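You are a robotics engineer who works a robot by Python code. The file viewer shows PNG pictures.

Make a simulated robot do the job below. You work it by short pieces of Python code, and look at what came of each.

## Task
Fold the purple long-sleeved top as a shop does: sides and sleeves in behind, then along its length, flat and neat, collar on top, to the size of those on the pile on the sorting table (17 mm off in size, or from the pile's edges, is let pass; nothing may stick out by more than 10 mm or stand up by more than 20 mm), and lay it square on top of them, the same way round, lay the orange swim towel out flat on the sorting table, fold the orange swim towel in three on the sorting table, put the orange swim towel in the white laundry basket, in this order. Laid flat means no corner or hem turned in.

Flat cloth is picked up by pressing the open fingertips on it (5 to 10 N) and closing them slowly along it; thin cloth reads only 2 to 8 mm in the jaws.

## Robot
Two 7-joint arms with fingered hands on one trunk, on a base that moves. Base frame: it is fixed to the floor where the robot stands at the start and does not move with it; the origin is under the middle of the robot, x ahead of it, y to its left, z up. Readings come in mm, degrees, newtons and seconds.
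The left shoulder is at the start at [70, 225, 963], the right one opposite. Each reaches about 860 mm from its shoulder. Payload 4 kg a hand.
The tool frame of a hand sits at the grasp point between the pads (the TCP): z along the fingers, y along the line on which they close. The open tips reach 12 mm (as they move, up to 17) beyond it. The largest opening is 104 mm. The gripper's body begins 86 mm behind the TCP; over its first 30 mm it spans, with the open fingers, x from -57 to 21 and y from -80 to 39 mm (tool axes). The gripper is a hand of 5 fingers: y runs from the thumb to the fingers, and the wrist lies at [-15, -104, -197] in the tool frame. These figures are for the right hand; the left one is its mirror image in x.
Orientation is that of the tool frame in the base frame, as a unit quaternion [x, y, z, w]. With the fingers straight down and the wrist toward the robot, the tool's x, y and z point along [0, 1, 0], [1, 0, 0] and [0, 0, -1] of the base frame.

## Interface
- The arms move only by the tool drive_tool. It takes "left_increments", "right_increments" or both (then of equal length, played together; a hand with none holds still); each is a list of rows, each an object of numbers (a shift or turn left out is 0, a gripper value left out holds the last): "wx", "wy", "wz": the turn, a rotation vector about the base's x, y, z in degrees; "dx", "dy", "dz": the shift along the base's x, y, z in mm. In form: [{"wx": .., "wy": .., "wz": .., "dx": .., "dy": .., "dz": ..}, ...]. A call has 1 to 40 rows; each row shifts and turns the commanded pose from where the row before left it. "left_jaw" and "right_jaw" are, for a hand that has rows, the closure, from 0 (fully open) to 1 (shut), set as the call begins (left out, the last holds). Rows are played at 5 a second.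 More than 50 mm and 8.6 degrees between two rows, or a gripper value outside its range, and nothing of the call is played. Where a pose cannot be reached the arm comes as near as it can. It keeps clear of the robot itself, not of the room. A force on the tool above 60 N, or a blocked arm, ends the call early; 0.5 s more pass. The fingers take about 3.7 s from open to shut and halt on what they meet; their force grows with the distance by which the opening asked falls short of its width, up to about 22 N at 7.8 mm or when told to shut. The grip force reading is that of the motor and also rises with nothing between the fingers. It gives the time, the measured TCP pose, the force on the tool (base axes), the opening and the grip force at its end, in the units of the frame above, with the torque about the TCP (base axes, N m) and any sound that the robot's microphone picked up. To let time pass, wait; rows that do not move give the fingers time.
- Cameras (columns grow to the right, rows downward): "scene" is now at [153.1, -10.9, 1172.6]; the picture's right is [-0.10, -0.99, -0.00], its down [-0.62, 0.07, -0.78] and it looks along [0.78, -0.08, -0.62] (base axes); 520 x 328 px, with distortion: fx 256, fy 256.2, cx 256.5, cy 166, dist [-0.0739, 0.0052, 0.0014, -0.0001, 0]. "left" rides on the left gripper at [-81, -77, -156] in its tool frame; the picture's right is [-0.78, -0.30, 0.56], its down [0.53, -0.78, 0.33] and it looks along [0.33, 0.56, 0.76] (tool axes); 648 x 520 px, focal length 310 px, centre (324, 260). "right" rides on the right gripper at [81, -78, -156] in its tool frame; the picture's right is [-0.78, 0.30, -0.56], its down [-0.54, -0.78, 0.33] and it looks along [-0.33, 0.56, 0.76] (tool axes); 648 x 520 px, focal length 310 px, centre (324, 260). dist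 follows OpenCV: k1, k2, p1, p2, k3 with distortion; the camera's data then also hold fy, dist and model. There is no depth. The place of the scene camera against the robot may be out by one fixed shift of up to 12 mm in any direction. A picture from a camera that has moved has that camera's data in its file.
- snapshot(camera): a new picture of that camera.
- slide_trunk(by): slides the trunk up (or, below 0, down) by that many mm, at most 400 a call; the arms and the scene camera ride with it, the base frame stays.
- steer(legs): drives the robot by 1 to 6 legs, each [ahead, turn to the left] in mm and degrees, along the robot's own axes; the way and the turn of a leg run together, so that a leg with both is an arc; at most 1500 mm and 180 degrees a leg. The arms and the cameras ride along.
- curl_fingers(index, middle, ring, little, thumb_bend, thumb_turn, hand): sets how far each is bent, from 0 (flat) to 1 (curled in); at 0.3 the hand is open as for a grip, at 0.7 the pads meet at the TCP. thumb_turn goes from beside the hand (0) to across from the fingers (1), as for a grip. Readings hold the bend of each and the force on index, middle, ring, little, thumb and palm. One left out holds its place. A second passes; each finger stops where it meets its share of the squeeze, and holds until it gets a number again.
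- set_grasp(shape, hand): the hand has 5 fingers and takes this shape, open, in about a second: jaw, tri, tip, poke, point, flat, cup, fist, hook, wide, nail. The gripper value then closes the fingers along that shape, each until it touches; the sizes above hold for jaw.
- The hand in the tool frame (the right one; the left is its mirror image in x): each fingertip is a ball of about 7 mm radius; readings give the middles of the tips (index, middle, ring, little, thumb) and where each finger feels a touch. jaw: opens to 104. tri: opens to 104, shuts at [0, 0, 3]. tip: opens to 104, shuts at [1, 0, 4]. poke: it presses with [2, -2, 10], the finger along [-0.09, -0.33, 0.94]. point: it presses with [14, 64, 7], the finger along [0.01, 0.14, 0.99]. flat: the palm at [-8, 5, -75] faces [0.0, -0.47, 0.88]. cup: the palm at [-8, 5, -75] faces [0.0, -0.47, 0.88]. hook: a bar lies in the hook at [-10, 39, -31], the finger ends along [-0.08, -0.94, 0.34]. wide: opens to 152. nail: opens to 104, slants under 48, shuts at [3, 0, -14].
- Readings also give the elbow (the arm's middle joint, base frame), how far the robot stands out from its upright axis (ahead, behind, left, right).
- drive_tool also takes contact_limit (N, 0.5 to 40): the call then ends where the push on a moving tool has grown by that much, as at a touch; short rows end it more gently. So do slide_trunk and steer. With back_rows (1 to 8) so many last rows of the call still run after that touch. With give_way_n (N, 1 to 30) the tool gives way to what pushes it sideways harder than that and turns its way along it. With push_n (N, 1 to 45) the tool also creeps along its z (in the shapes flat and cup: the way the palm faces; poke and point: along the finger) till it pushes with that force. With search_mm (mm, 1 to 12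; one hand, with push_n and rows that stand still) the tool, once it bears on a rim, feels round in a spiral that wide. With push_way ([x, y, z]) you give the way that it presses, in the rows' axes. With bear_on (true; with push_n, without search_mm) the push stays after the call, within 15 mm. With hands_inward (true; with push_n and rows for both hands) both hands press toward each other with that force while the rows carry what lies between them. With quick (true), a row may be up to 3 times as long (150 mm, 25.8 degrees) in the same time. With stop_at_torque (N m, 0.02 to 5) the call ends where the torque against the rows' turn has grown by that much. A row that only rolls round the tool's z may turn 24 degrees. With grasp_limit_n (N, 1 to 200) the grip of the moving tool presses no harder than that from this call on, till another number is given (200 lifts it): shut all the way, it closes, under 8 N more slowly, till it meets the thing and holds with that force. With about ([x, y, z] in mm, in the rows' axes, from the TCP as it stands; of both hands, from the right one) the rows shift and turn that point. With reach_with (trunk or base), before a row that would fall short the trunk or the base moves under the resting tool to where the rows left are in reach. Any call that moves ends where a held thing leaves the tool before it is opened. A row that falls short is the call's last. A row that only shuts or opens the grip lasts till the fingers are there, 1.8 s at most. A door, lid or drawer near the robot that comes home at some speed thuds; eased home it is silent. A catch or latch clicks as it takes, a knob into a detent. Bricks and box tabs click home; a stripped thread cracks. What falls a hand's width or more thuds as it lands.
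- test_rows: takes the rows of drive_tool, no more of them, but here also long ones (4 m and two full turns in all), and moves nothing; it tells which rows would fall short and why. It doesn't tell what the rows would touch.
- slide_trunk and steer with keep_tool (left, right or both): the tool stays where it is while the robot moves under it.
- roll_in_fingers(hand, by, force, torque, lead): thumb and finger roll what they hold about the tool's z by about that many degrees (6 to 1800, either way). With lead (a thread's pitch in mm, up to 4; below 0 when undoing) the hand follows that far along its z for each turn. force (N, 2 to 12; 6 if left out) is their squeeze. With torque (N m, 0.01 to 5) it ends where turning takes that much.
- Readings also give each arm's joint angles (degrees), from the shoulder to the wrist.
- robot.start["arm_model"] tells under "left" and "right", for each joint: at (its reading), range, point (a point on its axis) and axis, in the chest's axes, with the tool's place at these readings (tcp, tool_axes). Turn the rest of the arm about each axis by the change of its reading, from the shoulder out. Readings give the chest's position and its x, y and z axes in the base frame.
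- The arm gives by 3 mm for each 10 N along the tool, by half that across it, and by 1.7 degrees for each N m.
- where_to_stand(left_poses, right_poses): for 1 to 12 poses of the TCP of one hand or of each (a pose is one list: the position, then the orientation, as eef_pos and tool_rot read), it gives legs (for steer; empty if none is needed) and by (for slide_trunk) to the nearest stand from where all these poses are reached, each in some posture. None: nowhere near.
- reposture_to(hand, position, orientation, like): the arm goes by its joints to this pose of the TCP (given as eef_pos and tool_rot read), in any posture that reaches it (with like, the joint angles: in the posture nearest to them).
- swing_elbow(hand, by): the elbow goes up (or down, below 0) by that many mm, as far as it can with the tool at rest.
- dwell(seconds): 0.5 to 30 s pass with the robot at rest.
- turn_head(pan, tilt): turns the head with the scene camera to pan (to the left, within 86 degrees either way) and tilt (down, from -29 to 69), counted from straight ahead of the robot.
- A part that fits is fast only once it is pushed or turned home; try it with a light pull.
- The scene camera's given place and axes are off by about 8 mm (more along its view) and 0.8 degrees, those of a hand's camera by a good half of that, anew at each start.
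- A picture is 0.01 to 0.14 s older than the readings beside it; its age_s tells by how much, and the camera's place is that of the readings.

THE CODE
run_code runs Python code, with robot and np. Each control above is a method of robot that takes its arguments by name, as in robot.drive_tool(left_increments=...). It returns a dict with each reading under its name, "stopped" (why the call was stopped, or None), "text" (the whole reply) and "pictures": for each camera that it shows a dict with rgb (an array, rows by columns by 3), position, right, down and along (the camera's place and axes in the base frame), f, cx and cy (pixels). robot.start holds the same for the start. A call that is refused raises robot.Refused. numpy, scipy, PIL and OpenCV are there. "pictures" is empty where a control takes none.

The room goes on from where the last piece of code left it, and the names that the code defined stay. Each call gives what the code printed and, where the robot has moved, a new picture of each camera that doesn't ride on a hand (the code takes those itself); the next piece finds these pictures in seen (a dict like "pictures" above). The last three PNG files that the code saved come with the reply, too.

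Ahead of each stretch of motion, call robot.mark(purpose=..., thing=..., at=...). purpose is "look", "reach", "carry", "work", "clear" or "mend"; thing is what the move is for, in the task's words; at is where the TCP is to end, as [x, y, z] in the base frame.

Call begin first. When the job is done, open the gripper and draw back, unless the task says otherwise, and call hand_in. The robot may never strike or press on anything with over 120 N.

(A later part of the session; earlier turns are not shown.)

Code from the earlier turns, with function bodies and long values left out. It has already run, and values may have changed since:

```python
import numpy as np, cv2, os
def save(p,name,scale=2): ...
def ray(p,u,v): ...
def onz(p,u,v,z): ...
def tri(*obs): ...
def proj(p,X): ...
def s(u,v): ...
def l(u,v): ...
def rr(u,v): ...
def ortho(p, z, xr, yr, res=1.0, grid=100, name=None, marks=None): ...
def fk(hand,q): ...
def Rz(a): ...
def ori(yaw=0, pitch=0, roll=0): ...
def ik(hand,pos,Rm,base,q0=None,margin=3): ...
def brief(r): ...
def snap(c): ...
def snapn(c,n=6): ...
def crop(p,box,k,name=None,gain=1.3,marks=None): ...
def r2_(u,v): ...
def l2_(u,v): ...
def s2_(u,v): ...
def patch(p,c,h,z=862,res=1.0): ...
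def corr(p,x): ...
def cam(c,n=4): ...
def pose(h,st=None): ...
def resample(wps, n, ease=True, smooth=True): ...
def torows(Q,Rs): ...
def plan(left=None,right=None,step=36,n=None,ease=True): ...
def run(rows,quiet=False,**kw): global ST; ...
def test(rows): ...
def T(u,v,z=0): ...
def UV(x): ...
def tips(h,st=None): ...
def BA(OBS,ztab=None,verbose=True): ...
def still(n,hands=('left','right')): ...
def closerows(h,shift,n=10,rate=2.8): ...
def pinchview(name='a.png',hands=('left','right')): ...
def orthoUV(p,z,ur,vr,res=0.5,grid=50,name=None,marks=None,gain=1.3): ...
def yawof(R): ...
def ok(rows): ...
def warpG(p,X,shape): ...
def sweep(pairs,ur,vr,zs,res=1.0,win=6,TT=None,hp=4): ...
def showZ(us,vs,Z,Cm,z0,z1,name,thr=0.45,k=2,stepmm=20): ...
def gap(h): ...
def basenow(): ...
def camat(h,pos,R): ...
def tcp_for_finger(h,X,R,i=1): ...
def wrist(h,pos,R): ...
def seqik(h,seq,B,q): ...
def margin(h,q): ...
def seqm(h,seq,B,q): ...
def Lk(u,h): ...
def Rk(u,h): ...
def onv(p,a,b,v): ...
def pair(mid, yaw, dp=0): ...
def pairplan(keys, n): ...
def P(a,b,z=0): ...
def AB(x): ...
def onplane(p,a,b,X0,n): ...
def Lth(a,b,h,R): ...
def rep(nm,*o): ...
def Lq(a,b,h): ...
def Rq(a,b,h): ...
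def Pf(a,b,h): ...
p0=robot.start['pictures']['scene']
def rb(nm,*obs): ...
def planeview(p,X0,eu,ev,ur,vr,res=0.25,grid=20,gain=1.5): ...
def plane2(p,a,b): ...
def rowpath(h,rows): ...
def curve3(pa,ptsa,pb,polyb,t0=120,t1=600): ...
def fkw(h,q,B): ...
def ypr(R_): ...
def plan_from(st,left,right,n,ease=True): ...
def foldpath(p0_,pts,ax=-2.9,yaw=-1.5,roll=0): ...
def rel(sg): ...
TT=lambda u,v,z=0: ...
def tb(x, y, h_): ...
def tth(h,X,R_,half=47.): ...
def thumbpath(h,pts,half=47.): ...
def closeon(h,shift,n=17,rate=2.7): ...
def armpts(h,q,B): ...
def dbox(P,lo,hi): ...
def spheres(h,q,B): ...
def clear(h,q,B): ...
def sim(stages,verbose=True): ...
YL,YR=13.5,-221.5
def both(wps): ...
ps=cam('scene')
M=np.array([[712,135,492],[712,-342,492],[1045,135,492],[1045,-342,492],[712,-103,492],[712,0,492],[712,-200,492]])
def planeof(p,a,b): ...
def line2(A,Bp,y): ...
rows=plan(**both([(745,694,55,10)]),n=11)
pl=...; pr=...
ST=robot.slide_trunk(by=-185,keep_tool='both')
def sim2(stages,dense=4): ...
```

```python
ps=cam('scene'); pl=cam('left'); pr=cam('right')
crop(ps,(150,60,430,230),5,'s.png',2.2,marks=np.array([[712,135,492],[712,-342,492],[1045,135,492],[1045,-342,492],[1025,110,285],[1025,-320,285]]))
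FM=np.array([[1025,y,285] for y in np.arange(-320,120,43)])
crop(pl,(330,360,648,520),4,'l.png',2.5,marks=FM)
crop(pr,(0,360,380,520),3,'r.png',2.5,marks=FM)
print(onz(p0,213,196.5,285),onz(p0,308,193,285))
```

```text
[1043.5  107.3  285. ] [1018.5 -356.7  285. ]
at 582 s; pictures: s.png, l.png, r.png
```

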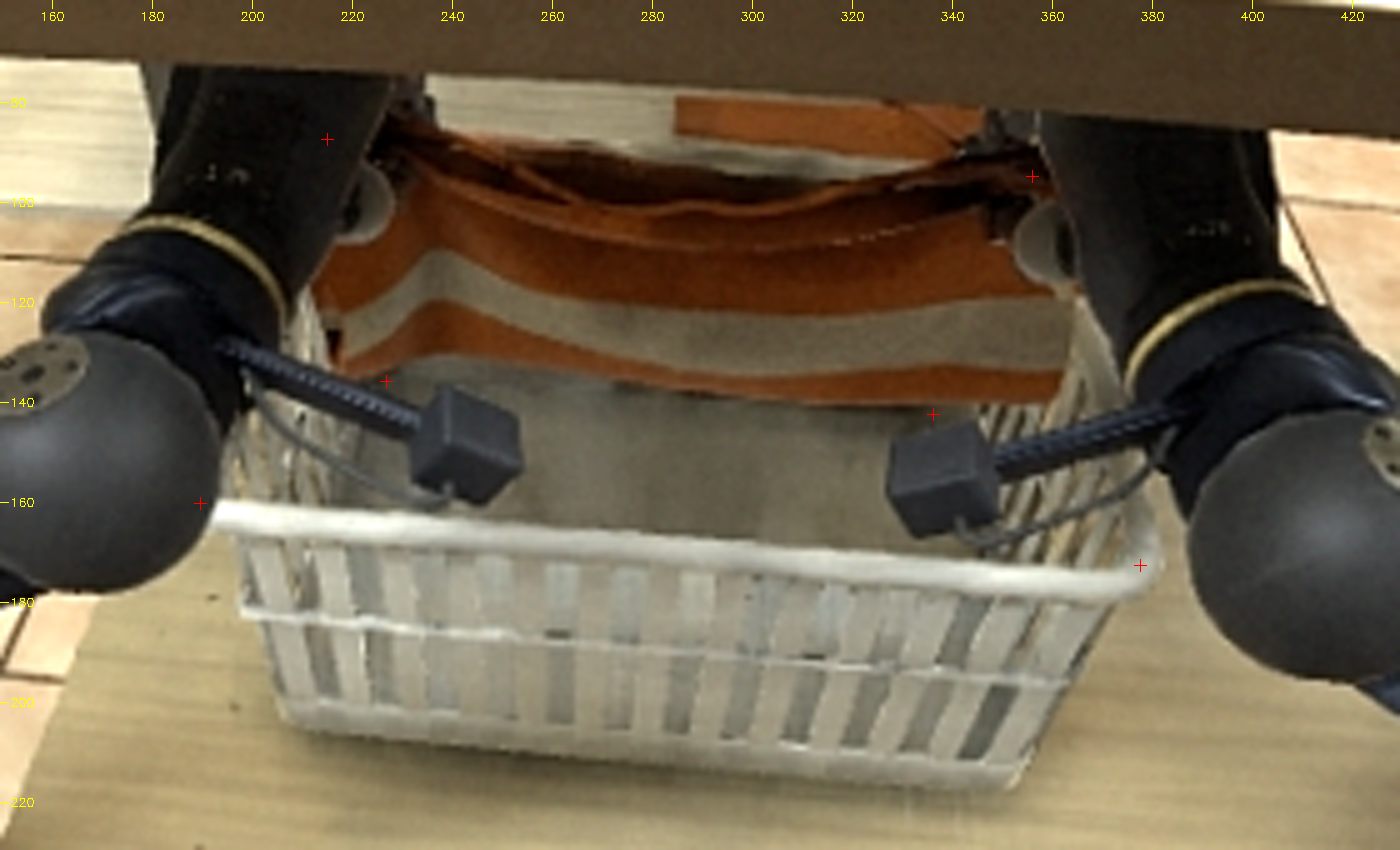

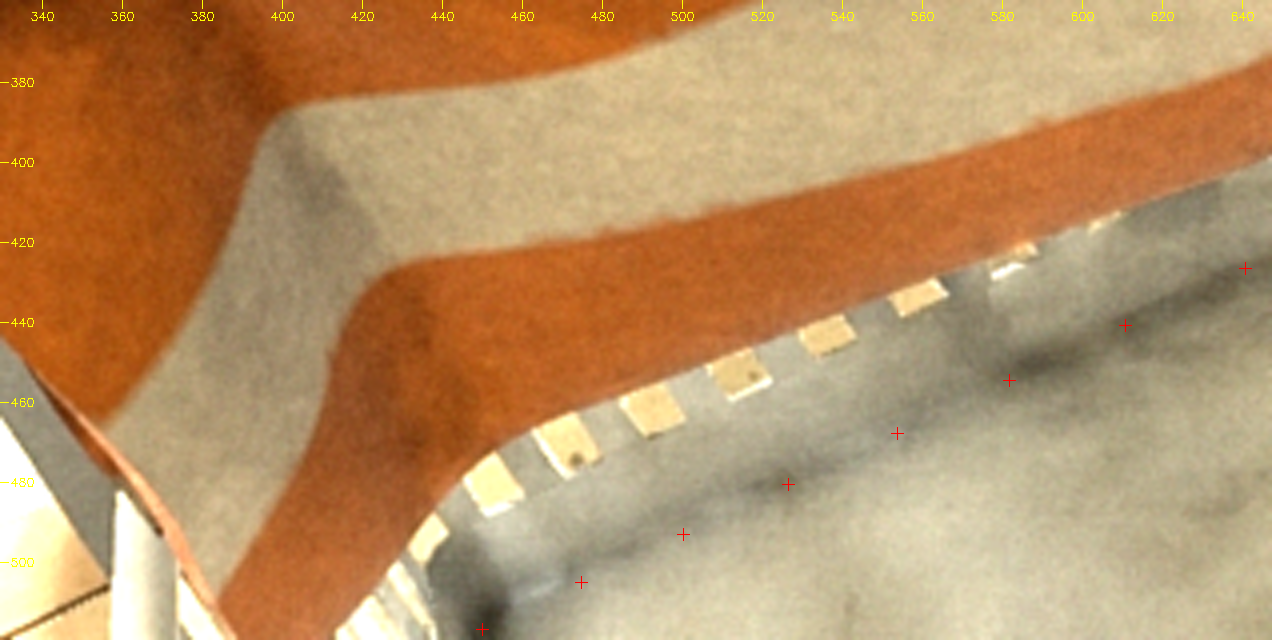

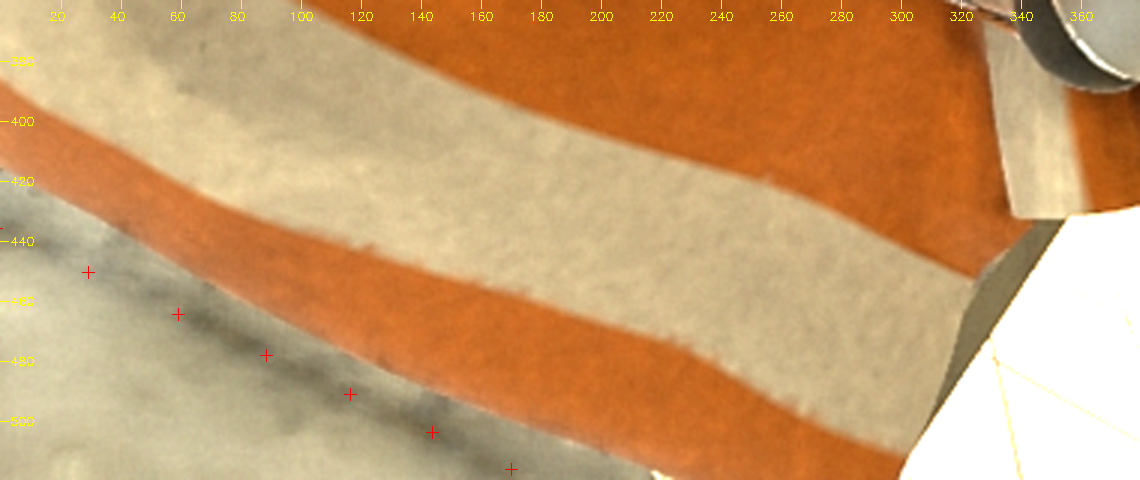

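```python
YL,YR=8.5,-226.5
rows=plan(**both([(860,665,49,9),(945,575,37,7),(970,460,22,6)]),n=15)
robot.mark(purpose='carry',thing='orange swim towel',at=[970,-109,460])
if ok(rows):
    run(rows); print(gap('left'),gap('right'),ST['left_elbow'],ST['right_elbow'])
    for h in ('left','right'): print(clear(h,ST[h+'_joint angles'],basenow()))
    ps=cam('scene'); pl=cam('left'); pr=cam('right')
    crop(ps,(150,60,430,230),4,'s.png',2.2); crop(pl,(0,0,648,520),1,'l.png',2.0); crop(pr,(0,0,648,520),1,'r.png',2.0)
    sim2([(935,437,16,6),(898,415,9,6),(868,385,3,6),(856,350,0,6)])
```

```text
t 585.3 stop None base [157.7, -95.2, -0.1] chest [160.7, -92.4, 786.3]
  left [970.3   8.4 459.8] [0.728, 0.658, 0.127, 0.143] F [ 0.9 -3.1  0.1] w 0.0 gf 22.6 ff [0.0, 0.0, 0.0, 0.1, 0.0, 0.0] q [69, 13, -81, 45, 25, -31, 58]
  right [ 969.1 -225.7  458.5] [0.656, 0.731, 0.142, 0.125] F [1.4 1.8 0.9] w 0.0 gf 22.3 ff [0.0, 0.0, 0.0, 0.0, 0.1, 0.0] q [69, 17, -82, 47, 28, -29, 55]
18.2 16.8 [536.0, 187.0, 672.0] [531.0, -395.0, 675.0]
tab 94(up) bas 21(knuck)
tab 93(up) bas 21(knuck)
l (935, 437, 16, 6) err 0 m 40 el [530, 207, 667] tab 97(up) bas 31(knuck) | tab 100(up) bas 46(knuck)
l (898, 415, 9, 6) err 0 m 42 el [525, 220, 664] tab 103(up) bas 55(back) | tab 105(up) bas 54(palm)
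l (868, 385, 3, 6) err 0 m 42 el [521, 223, 655] tab 109(up) bas 45(cam) | tab 113(up) bas 32(cam)
l (856, 350, 0, 6) err 0 m 41 el [518, 212, 643] tab 119(up) bas 21(cam) | tab 124(up) bas 12(cam)
r (935, 437, 16, 6) err 0 m 43 el [525, -414, 671] tab 96(up) bas 32(knuck) | tab 98(up) bas 46(knuck)
r (898, 415, 9, 6) err 0 m 46 el [519, -427, 669] tab 100(up) bas 45(back) | tab 102(up) bas 44(back)
r (868, 385, 3, 6) err 0 m 46 el [515, -430, 662] tab 106(up) bas 40(palm) | tab 110(up) bas 32(cam)
r (856, 350, 0, 6) err 0 m 44 el [513, -420, 649] tab 115(up) bas 21(cam) | tab 121(up) bas 12(cam)
at 586 s; pictures: scene, s.png, l.png, r.png
```

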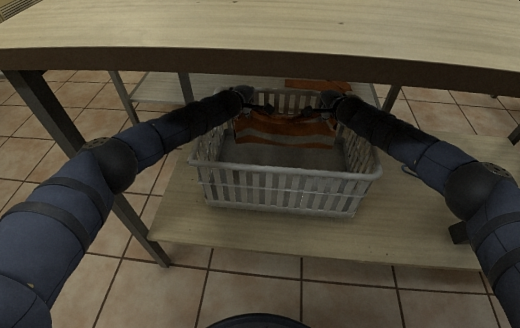

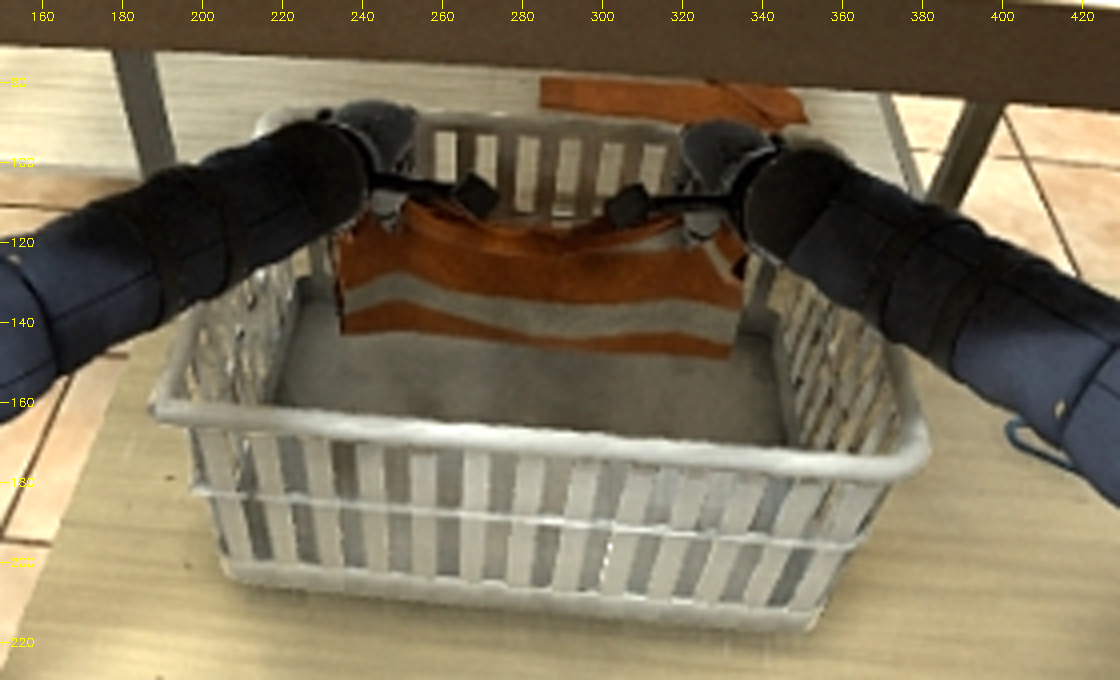

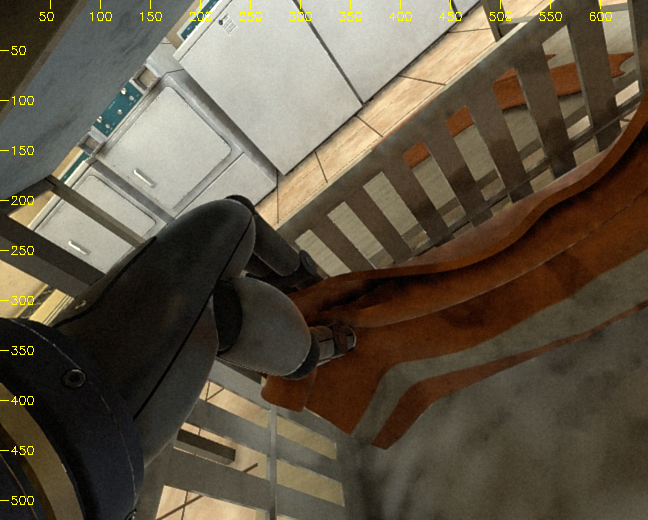

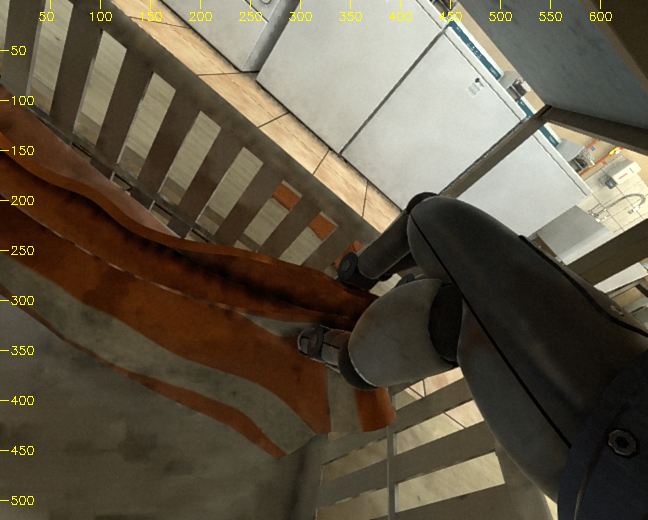

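```python
rb('BL',(ps,234.8,142.5),(pl,385,449)); rb('BR',(ps,331.5,148.7),(pr,280,459))
rb('floorL',(ps,224,135),(pl,364,450)); rb('floorR',(ps,342,143),(pr,305,470))
print(line2(planeof(ps,(275,145),(300,147)),planeof(pl,(560,338),(640,306)),-100))
crop(pl,(250,330,500,520),4,'l.png',3.0); crop(pr,(180,330,430,520),4,'r.png',3.0)
# far rim, near rim
print('far rim',line2(planeof(ps,(256,87.5),(318,90.5)),planeof(pl,(290,218),(520,30)),-60))
print('near rim',onz(ps,285,168,490),onz(ps,285,166,490),onz(ps,285,171,485))
```

```text
BL [949.  62. 325.] [0.6, 2.6]
BR [ 948. -287.  329.] [0.8, 3.5]
floorL [960.  92. 335.] [4.7, 20.1]
floorR [ 945. -309.  353.] [2.5, 11.2]
[ 967.6 -100.   307.3]
far rim [1063.9  -60.   486.7]
near rim [ 708.5 -110.6  490. ] [ 715.1 -110.5  490. ] [ 702.9 -111.1  485. ]
at 586 s; pictures: l.png, r.png
```

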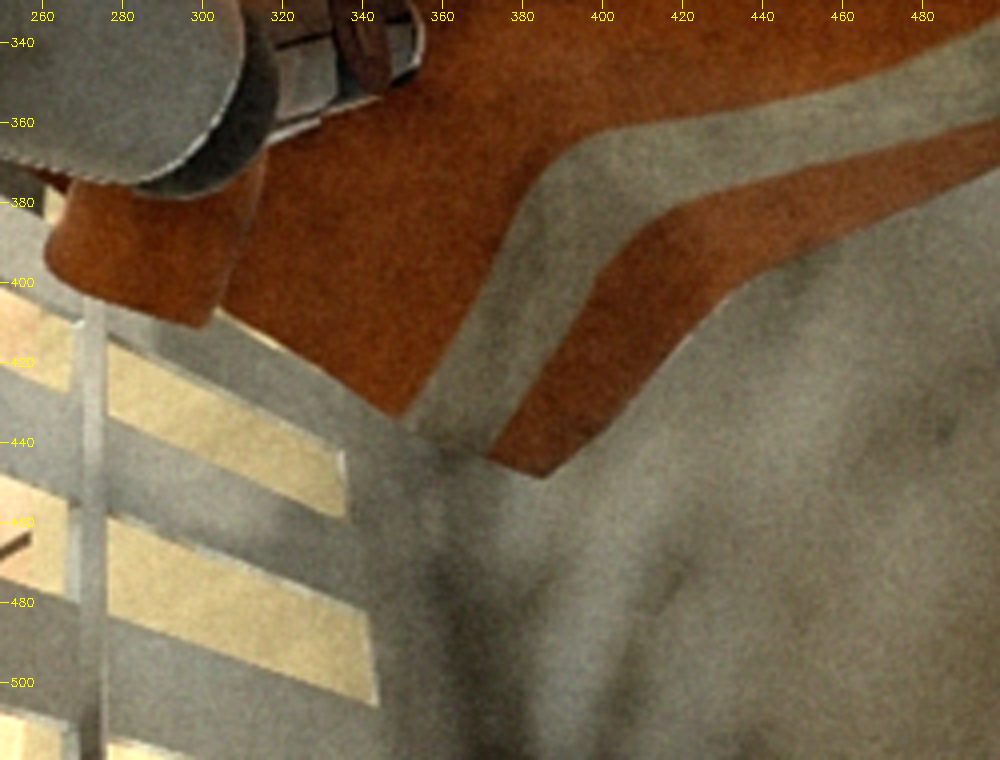

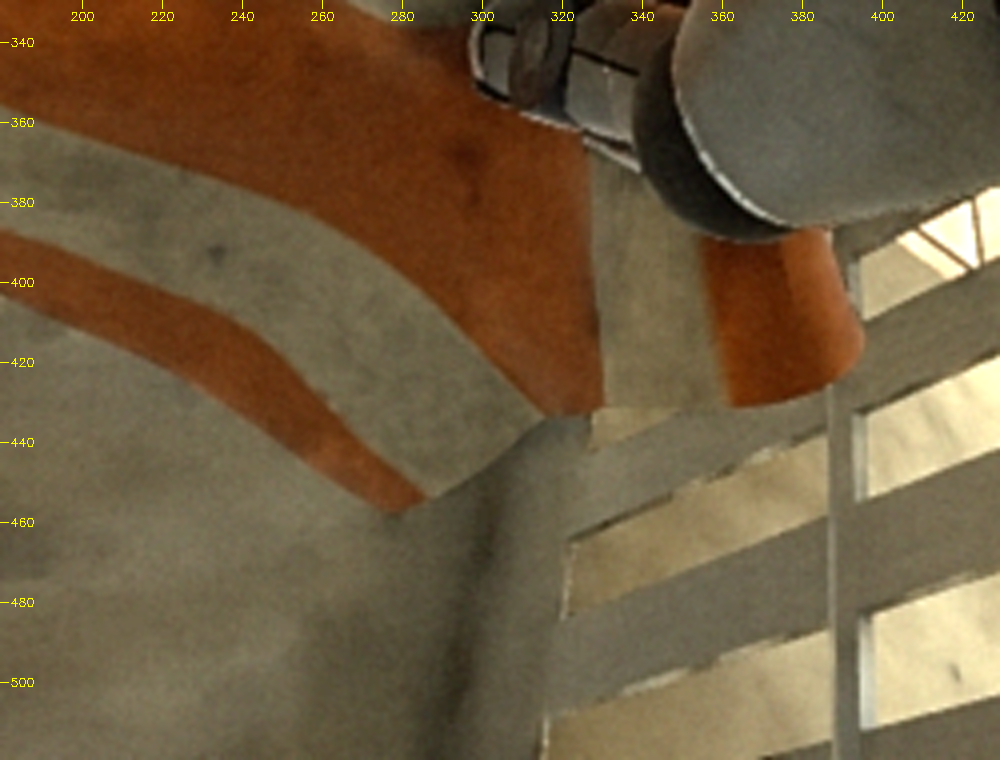

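```python
crop(ps,(245,78,335,123),14,'s.png',2.2)
crop(pl,(270,0,648,280),3,'l.png',2.5); crop(pr,(0,0,400,280),3,'r.png',2.5)
```

```text
at 586 s; pictures: s.png, l.png, r.png
```

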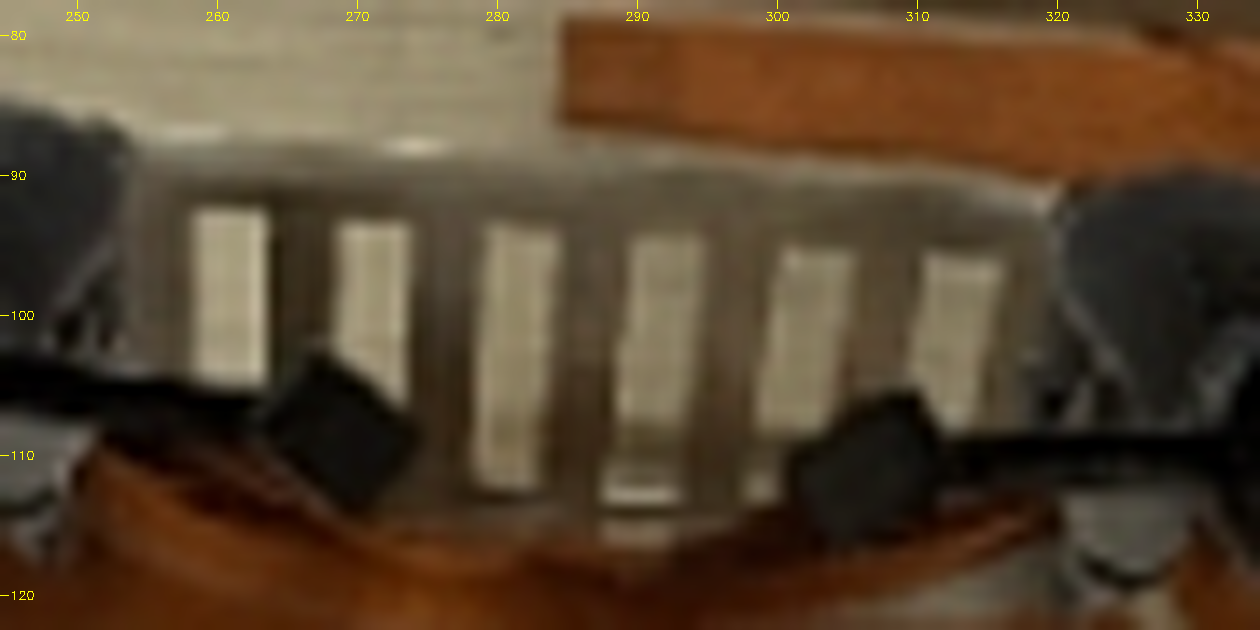

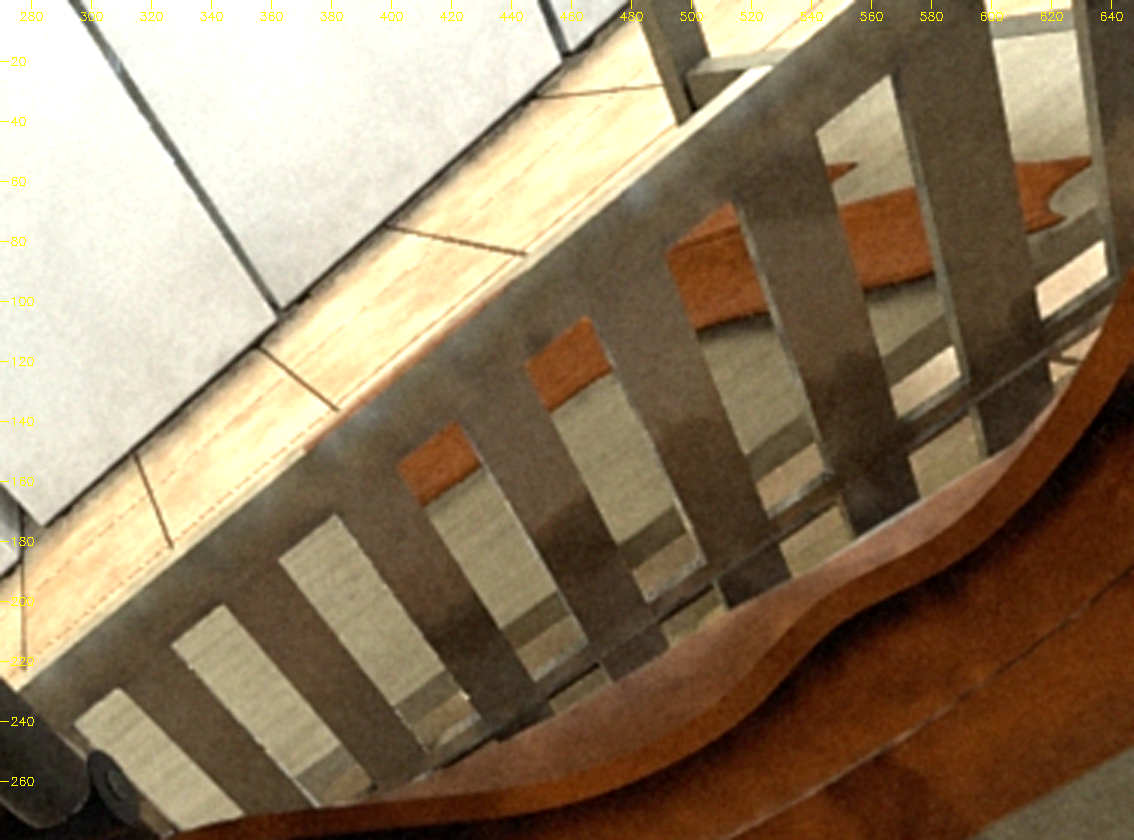

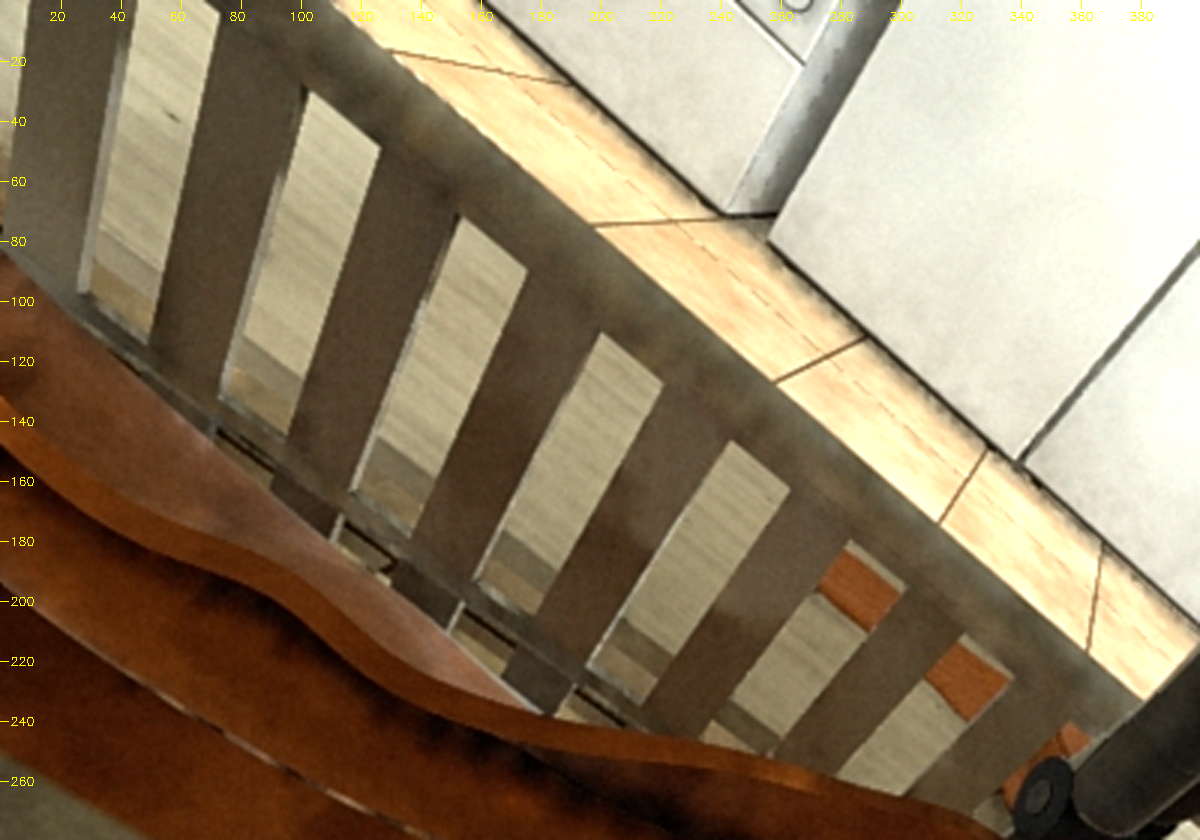

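```python
Ls=[(301,235),(335,208),(372,179),(412,147),(455,113),(502,75),(554,34)]
Rs=[(114,39),(164,81),(210,119),(252,155),(291,187),(328,218)]
Ss=[(261,92.3),(271.2,93.2),(281.7,93.8),(292.2,94.2),(303,95.2),(313.2,96)]
for X in (1020,1030,1040,1050,1060):
    f=lambda p,A:np.array([onplane(p,u,v,np.array([X,0,0.]),np.array([1.,0,0])) for u,v in A])
    a,b,c=f(pl,Ls),f(pr,Rs),f(ps,Ss)
    print(X,'L',np.round(a[:,1]),round(a[:,2].mean()),'R',np.round(b[:,1]),round(b[:,2].mean()),'S',np.round(c[:,1]),round(c[:,2].mean()))
```

```text
1020 L [   0.  -30.  -61.  -92. -123. -154. -186.] 488 R [ -45.  -75. -105. -136. -166. -197.] 488 S [ -25.  -59.  -94. -128. -164. -197.] 496
1030 L [   3.  -29.  -61.  -94. -127. -159. -193.] 484 R [ -39.  -70. -102. -134. -166. -199.] 484 S [ -24.  -59.  -94. -129. -165. -199.] 489
1040 L [   6.  -28.  -62.  -96. -130. -165. -199.] 479 R [ -32.  -66.  -99. -133. -167. -201.] 479 S [ -24.  -58.  -94. -129. -166. -200.] 482
1050 L [   9.  -26.  -62.  -98. -134. -170. -206.] 475 R [ -26.  -61.  -96. -132. -167. -203.] 475 S [ -23.  -58.  -94. -130. -167. -202.] 475
1060 L [  12.  -25.  -62. -100. -137. -175. -213.] 470 R [ -20.  -57.  -94. -130. -167. -205.] 470 S [ -22.  -58.  -94. -131. -168. -204.] 469
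at 586 s; pictures: none, as the robot has not moved
```

```python
WALLS=[((702,-350,280),(724,135,492)),((1044,-350,280),(1064,135,492)),((702,117,280),(1064,135,492)),((702,-356,280),(1064,-338,492))]
W=[(998,444,29,6),(972,425,23,6),(929,404,14,6),(890,374,5,6),(870,340,0,6)]
sim2(W)
rows=plan(**both(W),n=16)
robot.mark(purpose='carry',thing='orange swim towel',at=[870,-109,340])
if ok(rows):
    run(rows); print(gap('left'),gap('right'),ST['left_elbow'],ST['right_elbow'])
    for h in ('left','right'): print(clear(h,ST[h+'_joint angles'],basenow()))
    ps=cam('scene'); pl=cam('left'); pr=cam('right')
    crop(ps,(150,60,430,230),4,'s.png',2.2); crop(pl,(0,0,648,520),1,'l.png',2.0); crop(pr,(0,0,648,520),1,'r.png',2.0)
```

```text
l (998, 444, 29, 6) err 0 m 27 el [535, 146, 657] tab 101(up) bas 24(knuck) | tab 107(up) bas 12(knuck)
l (972, 425, 23, 6) err 0 m 33 el [532, 169, 655] tab 108(up) bas 22(knuck) | tab 109(up) bas 32(knuck)
l (929, 404, 14, 6) err 0 m 37 el [528, 195, 655] tab 110(up) bas 48(palm) | tab 111(up) bas 48(palm)
l (890, 374, 5, 6) err 0 m 39 el [524, 202, 650] tab 114(up) bas 43(fore) | tab 116(up) bas 38(fore)
l (870, 340, 0, 6) err 0 m 37 el [521, 193, 639] tab 121(up) bas 27(fore) | tab 125(up) bas 15(fore)
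r (998, 444, 29, 6) err 0 m 30 el [532, -355, 656] tab 102(up) bas 24(knuck) | tab 109(up) bas 12(knuck)
r (972, 425, 23, 6) err 0 m 37 el [528, -377, 657] tab 109(up) bas 22(knuck) | tab 110(up) bas 32(knuck)
r (929, 404, 14, 6) err 0 m 41 el [523, -403, 658] tab 110(up) bas 49(knuck) | tab 110(up) bas 49(fore)
r (890, 374, 5, 6) err 0 m 43 el [519, -410, 655] tab 112(up) bas 44(fore) | tab 114(up) bas 38(fore)
r (870, 340, 0, 6) err 0 m 41 el [517, -401, 644] tab 119(up) bas 27(fore) | tab 123(up) bas 16(fore)
t 589.5 stop None base [157.7, -95.2, -0.1] chest [160.7, -92.6, 785.1]
  left [869.7   8.3 339.9] [0.744, 0.668, -0.001, 0.0] F [-0.1 -2.  -0.3] w 0.0 gf 22.2 ff [0.0, 0.0, 0.0, 0.0, 0.1, 0.0] q [63, 14, -84, 49, 44, -42, 45]
  right [ 870.4 -227.3  340.1] [0.671, 0.741, 0.001, -0.001] F [0.4 1.6 0.3] w 0.0 gf 21.8 ff [0.0, 0.0, 0.1, 0.0, 0.0, 0.1] q [63, 18, -85, 51, 46, -41, 44]
18.0 16.8 [521.0, 194.0, 639.0] [516.0, -402.0, 643.0]
tab 126(up) bas 16(fore)
tab 124(up) bas 15(fore)
at 589 s; pictures: scene, s.png, l.png, r.png
```

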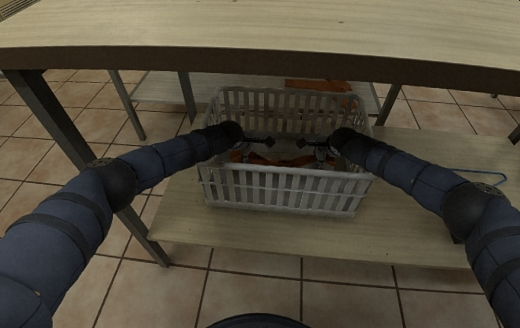

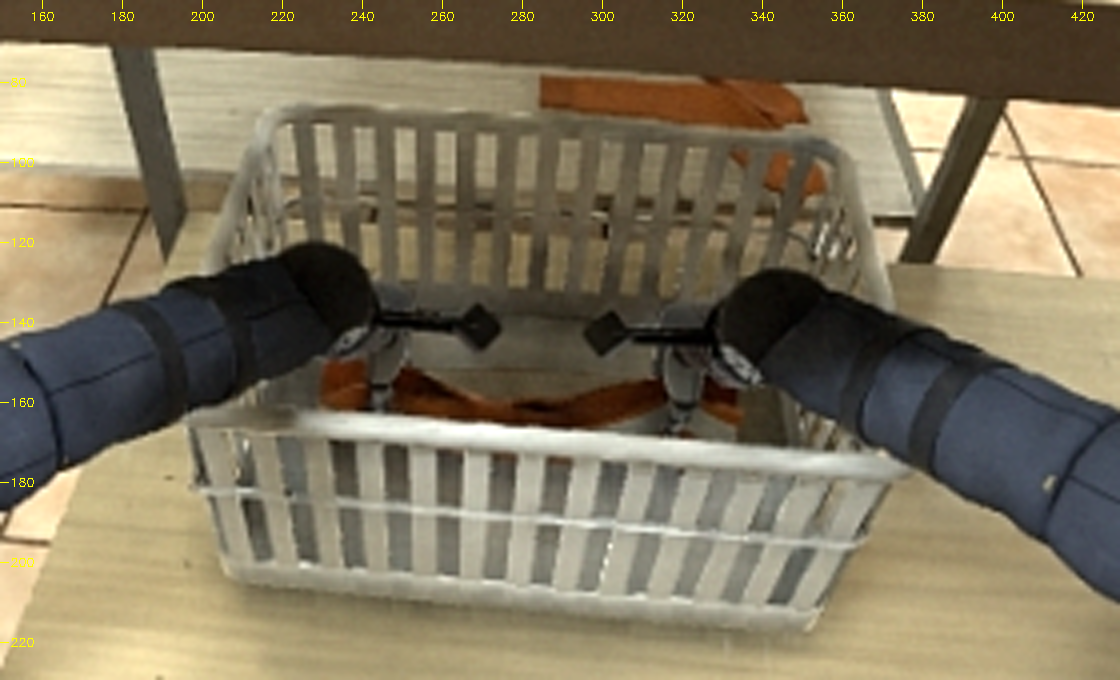

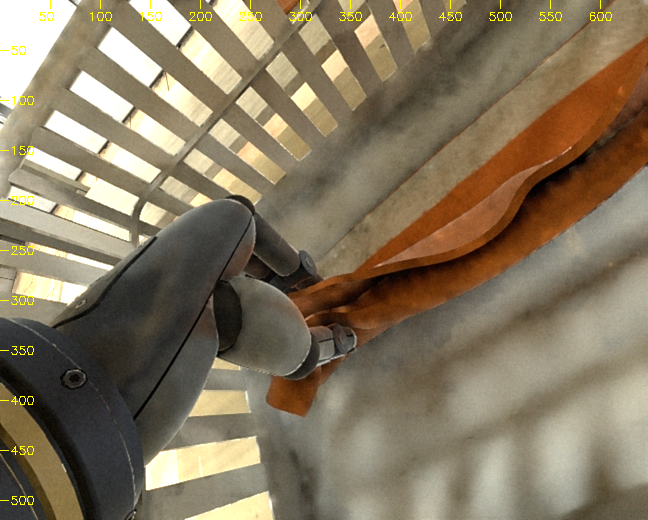

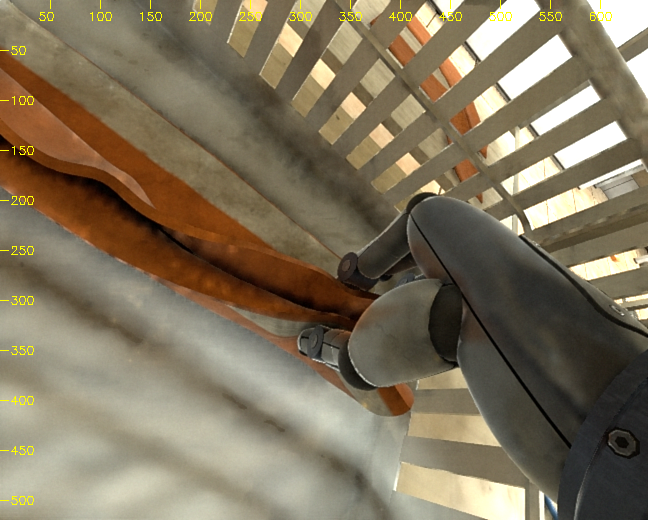

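```python
r=[{'dx':0}]*3+[{'dx':-18/7,'dz':8/7}]*7
rows={'left_increments':r,'right_increments':r}
robot.mark(purpose='clear',thing='orange swim towel',at=[852,-109,348])
if ok(rows):
    run(rows,left_jaw=0.4,right_jaw=0.4); print(gap('left'),gap('right'),ST['left_elbow'],ST['right_elbow'])
    for h in ('left','right'): print(clear(h,ST[h+'_joint angles'],basenow()))
    ps=cam('scene'); pl=cam('left'); pr=cam('right')
    crop(ps,(150,60,430,230),4,'s.png',2.2); crop(pl,(0,0,648,520),2,'l.png',2.0); crop(pr,(0,0,648,520),2,'r.png',2.0)
```

```text
t 592.6 stop None base [157.7, -95.2, -0.1] chest [160.6, -92.5, 785.3]
  left [851.9   8.9 347.4] [0.744, 0.669, -0.001, -0.001] F [ 1.2 -0.2  0.7] w 63.2 gf 0.1 ff [0.0, 0.1, 0.0, 0.0, 0.0, 0.0] q [63, 18, -86, 57, 41, -45, 51]
  right [ 851.9 -226.6  347.9] [0.67, 0.742, 0.001, -0.002] F [2.4 1.4 0.3] w 63.8 gf 0.1 ff [0.0, 0.0, 0.0, 0.1, 0.1, 0.0] q [63, 22, -85, 59, 43, -44, 49]
77.8 79.1 [517.0, 216.0, 643.0] [510.0, -423.0, 644.0]
tab 124(up) bas 13(cam)
tab 126(up) bas 14(cam)
at 593 s; pictures: scene, s.png, l.png, r.png
```

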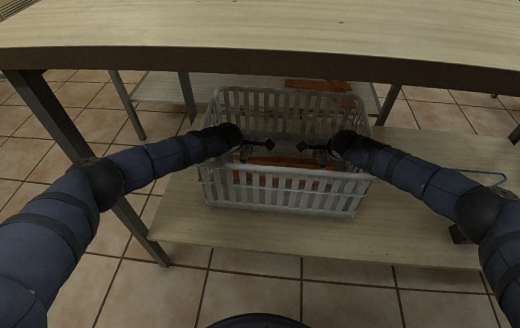

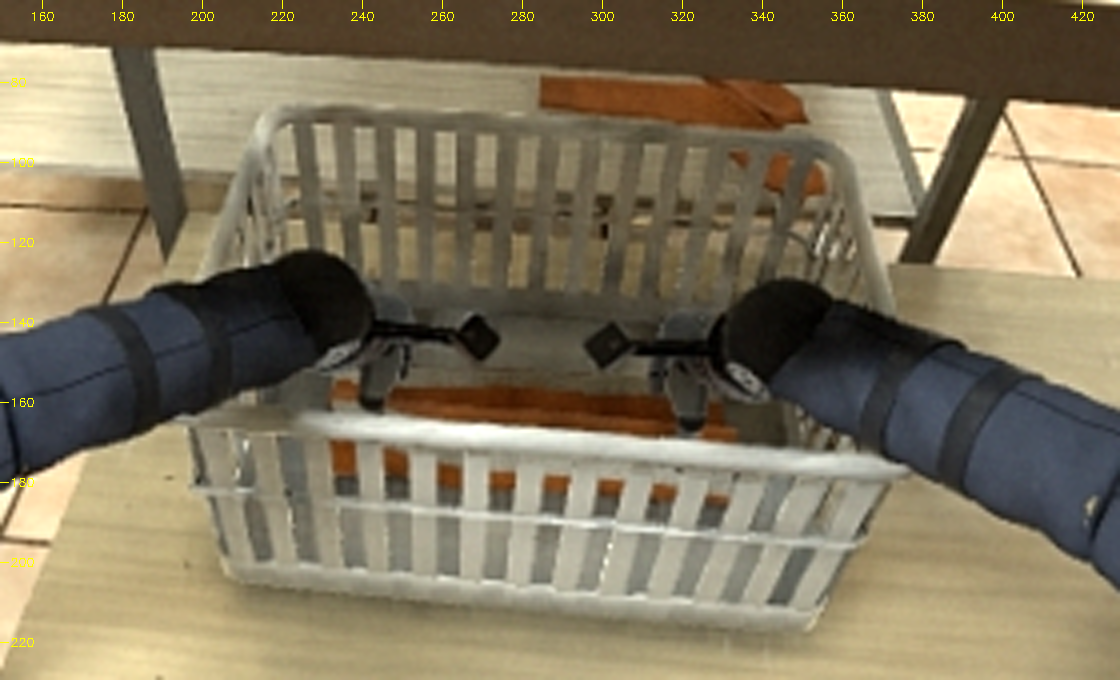

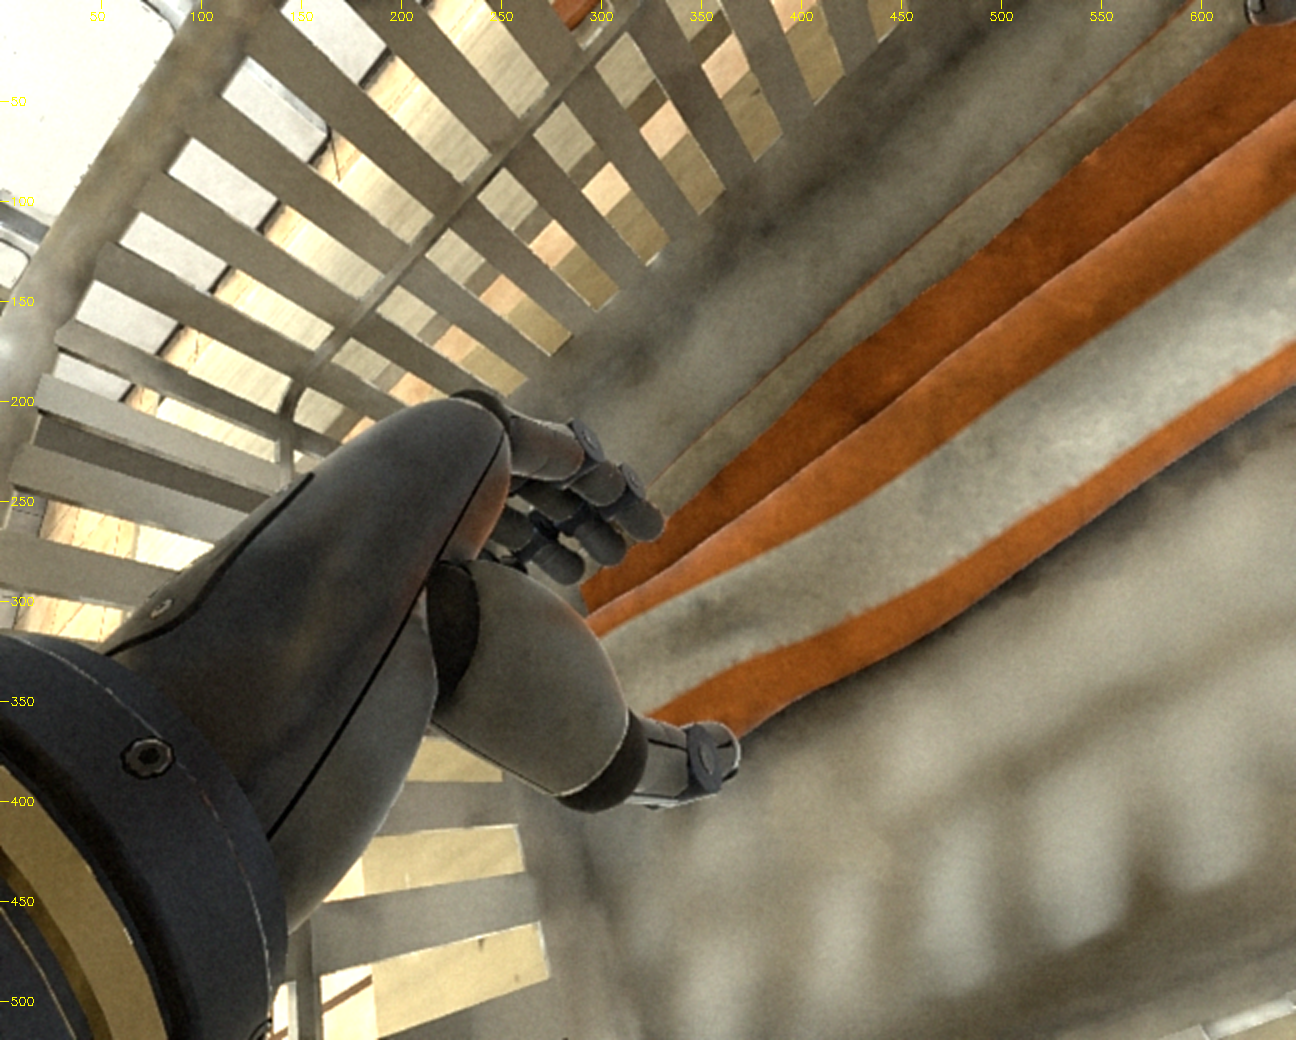

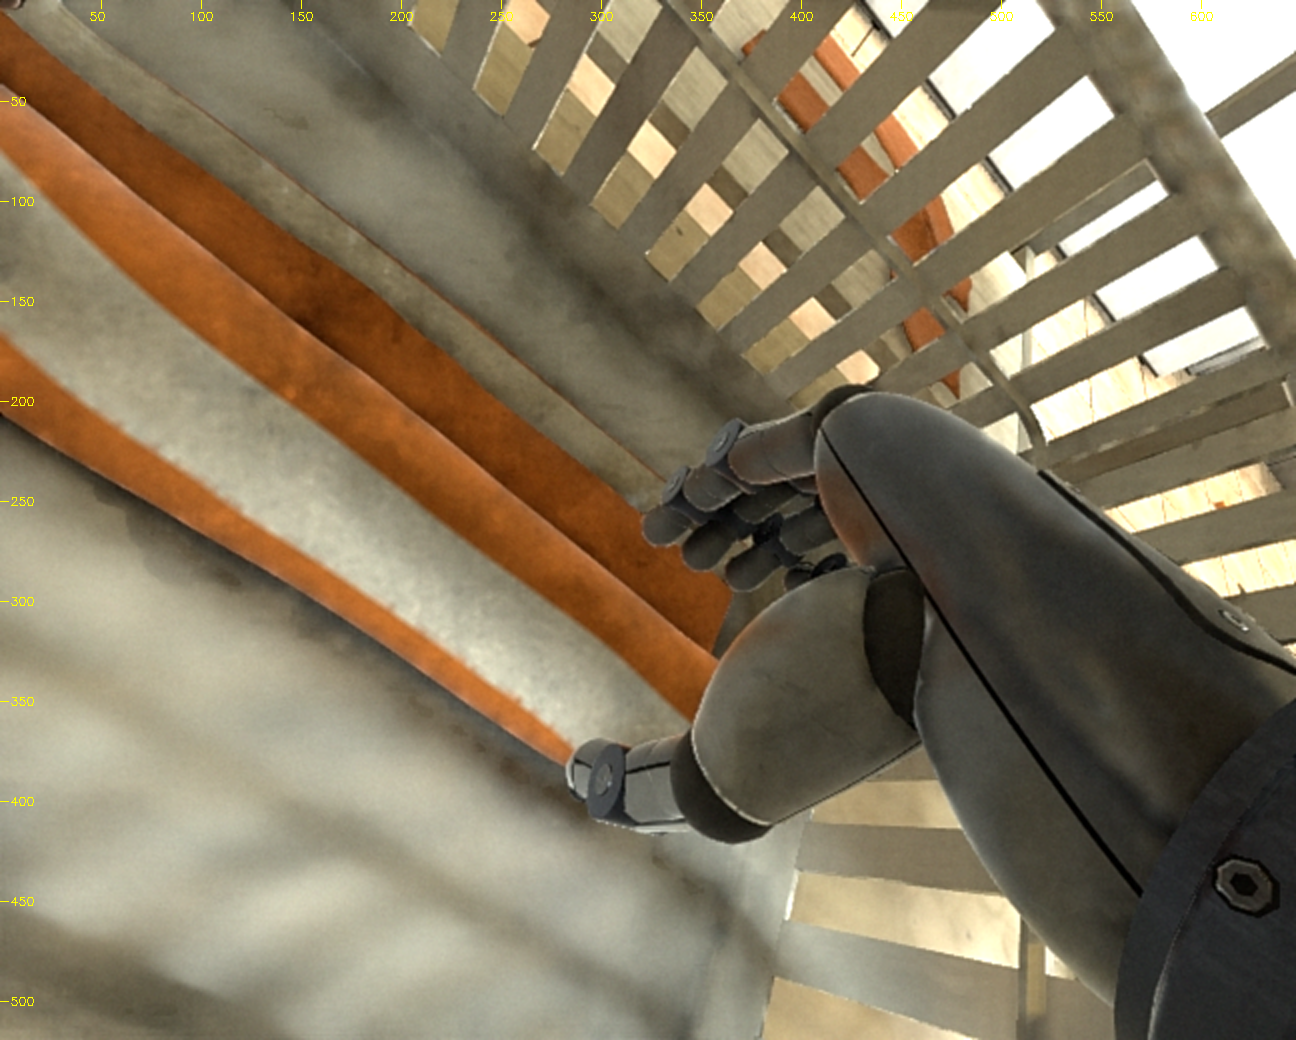

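```python
a=ortho(pl,295,(740,1060),(-340,130),0.5,50,'l.png'); b=ortho(pr,295,(740,1060),(-340,130),0.5,50,'r.png')
crop(ps,(210,125,360,200),9,'s.png',2.2)
```

```text
at 593 s; pictures: l.png, r.png, s.png
```

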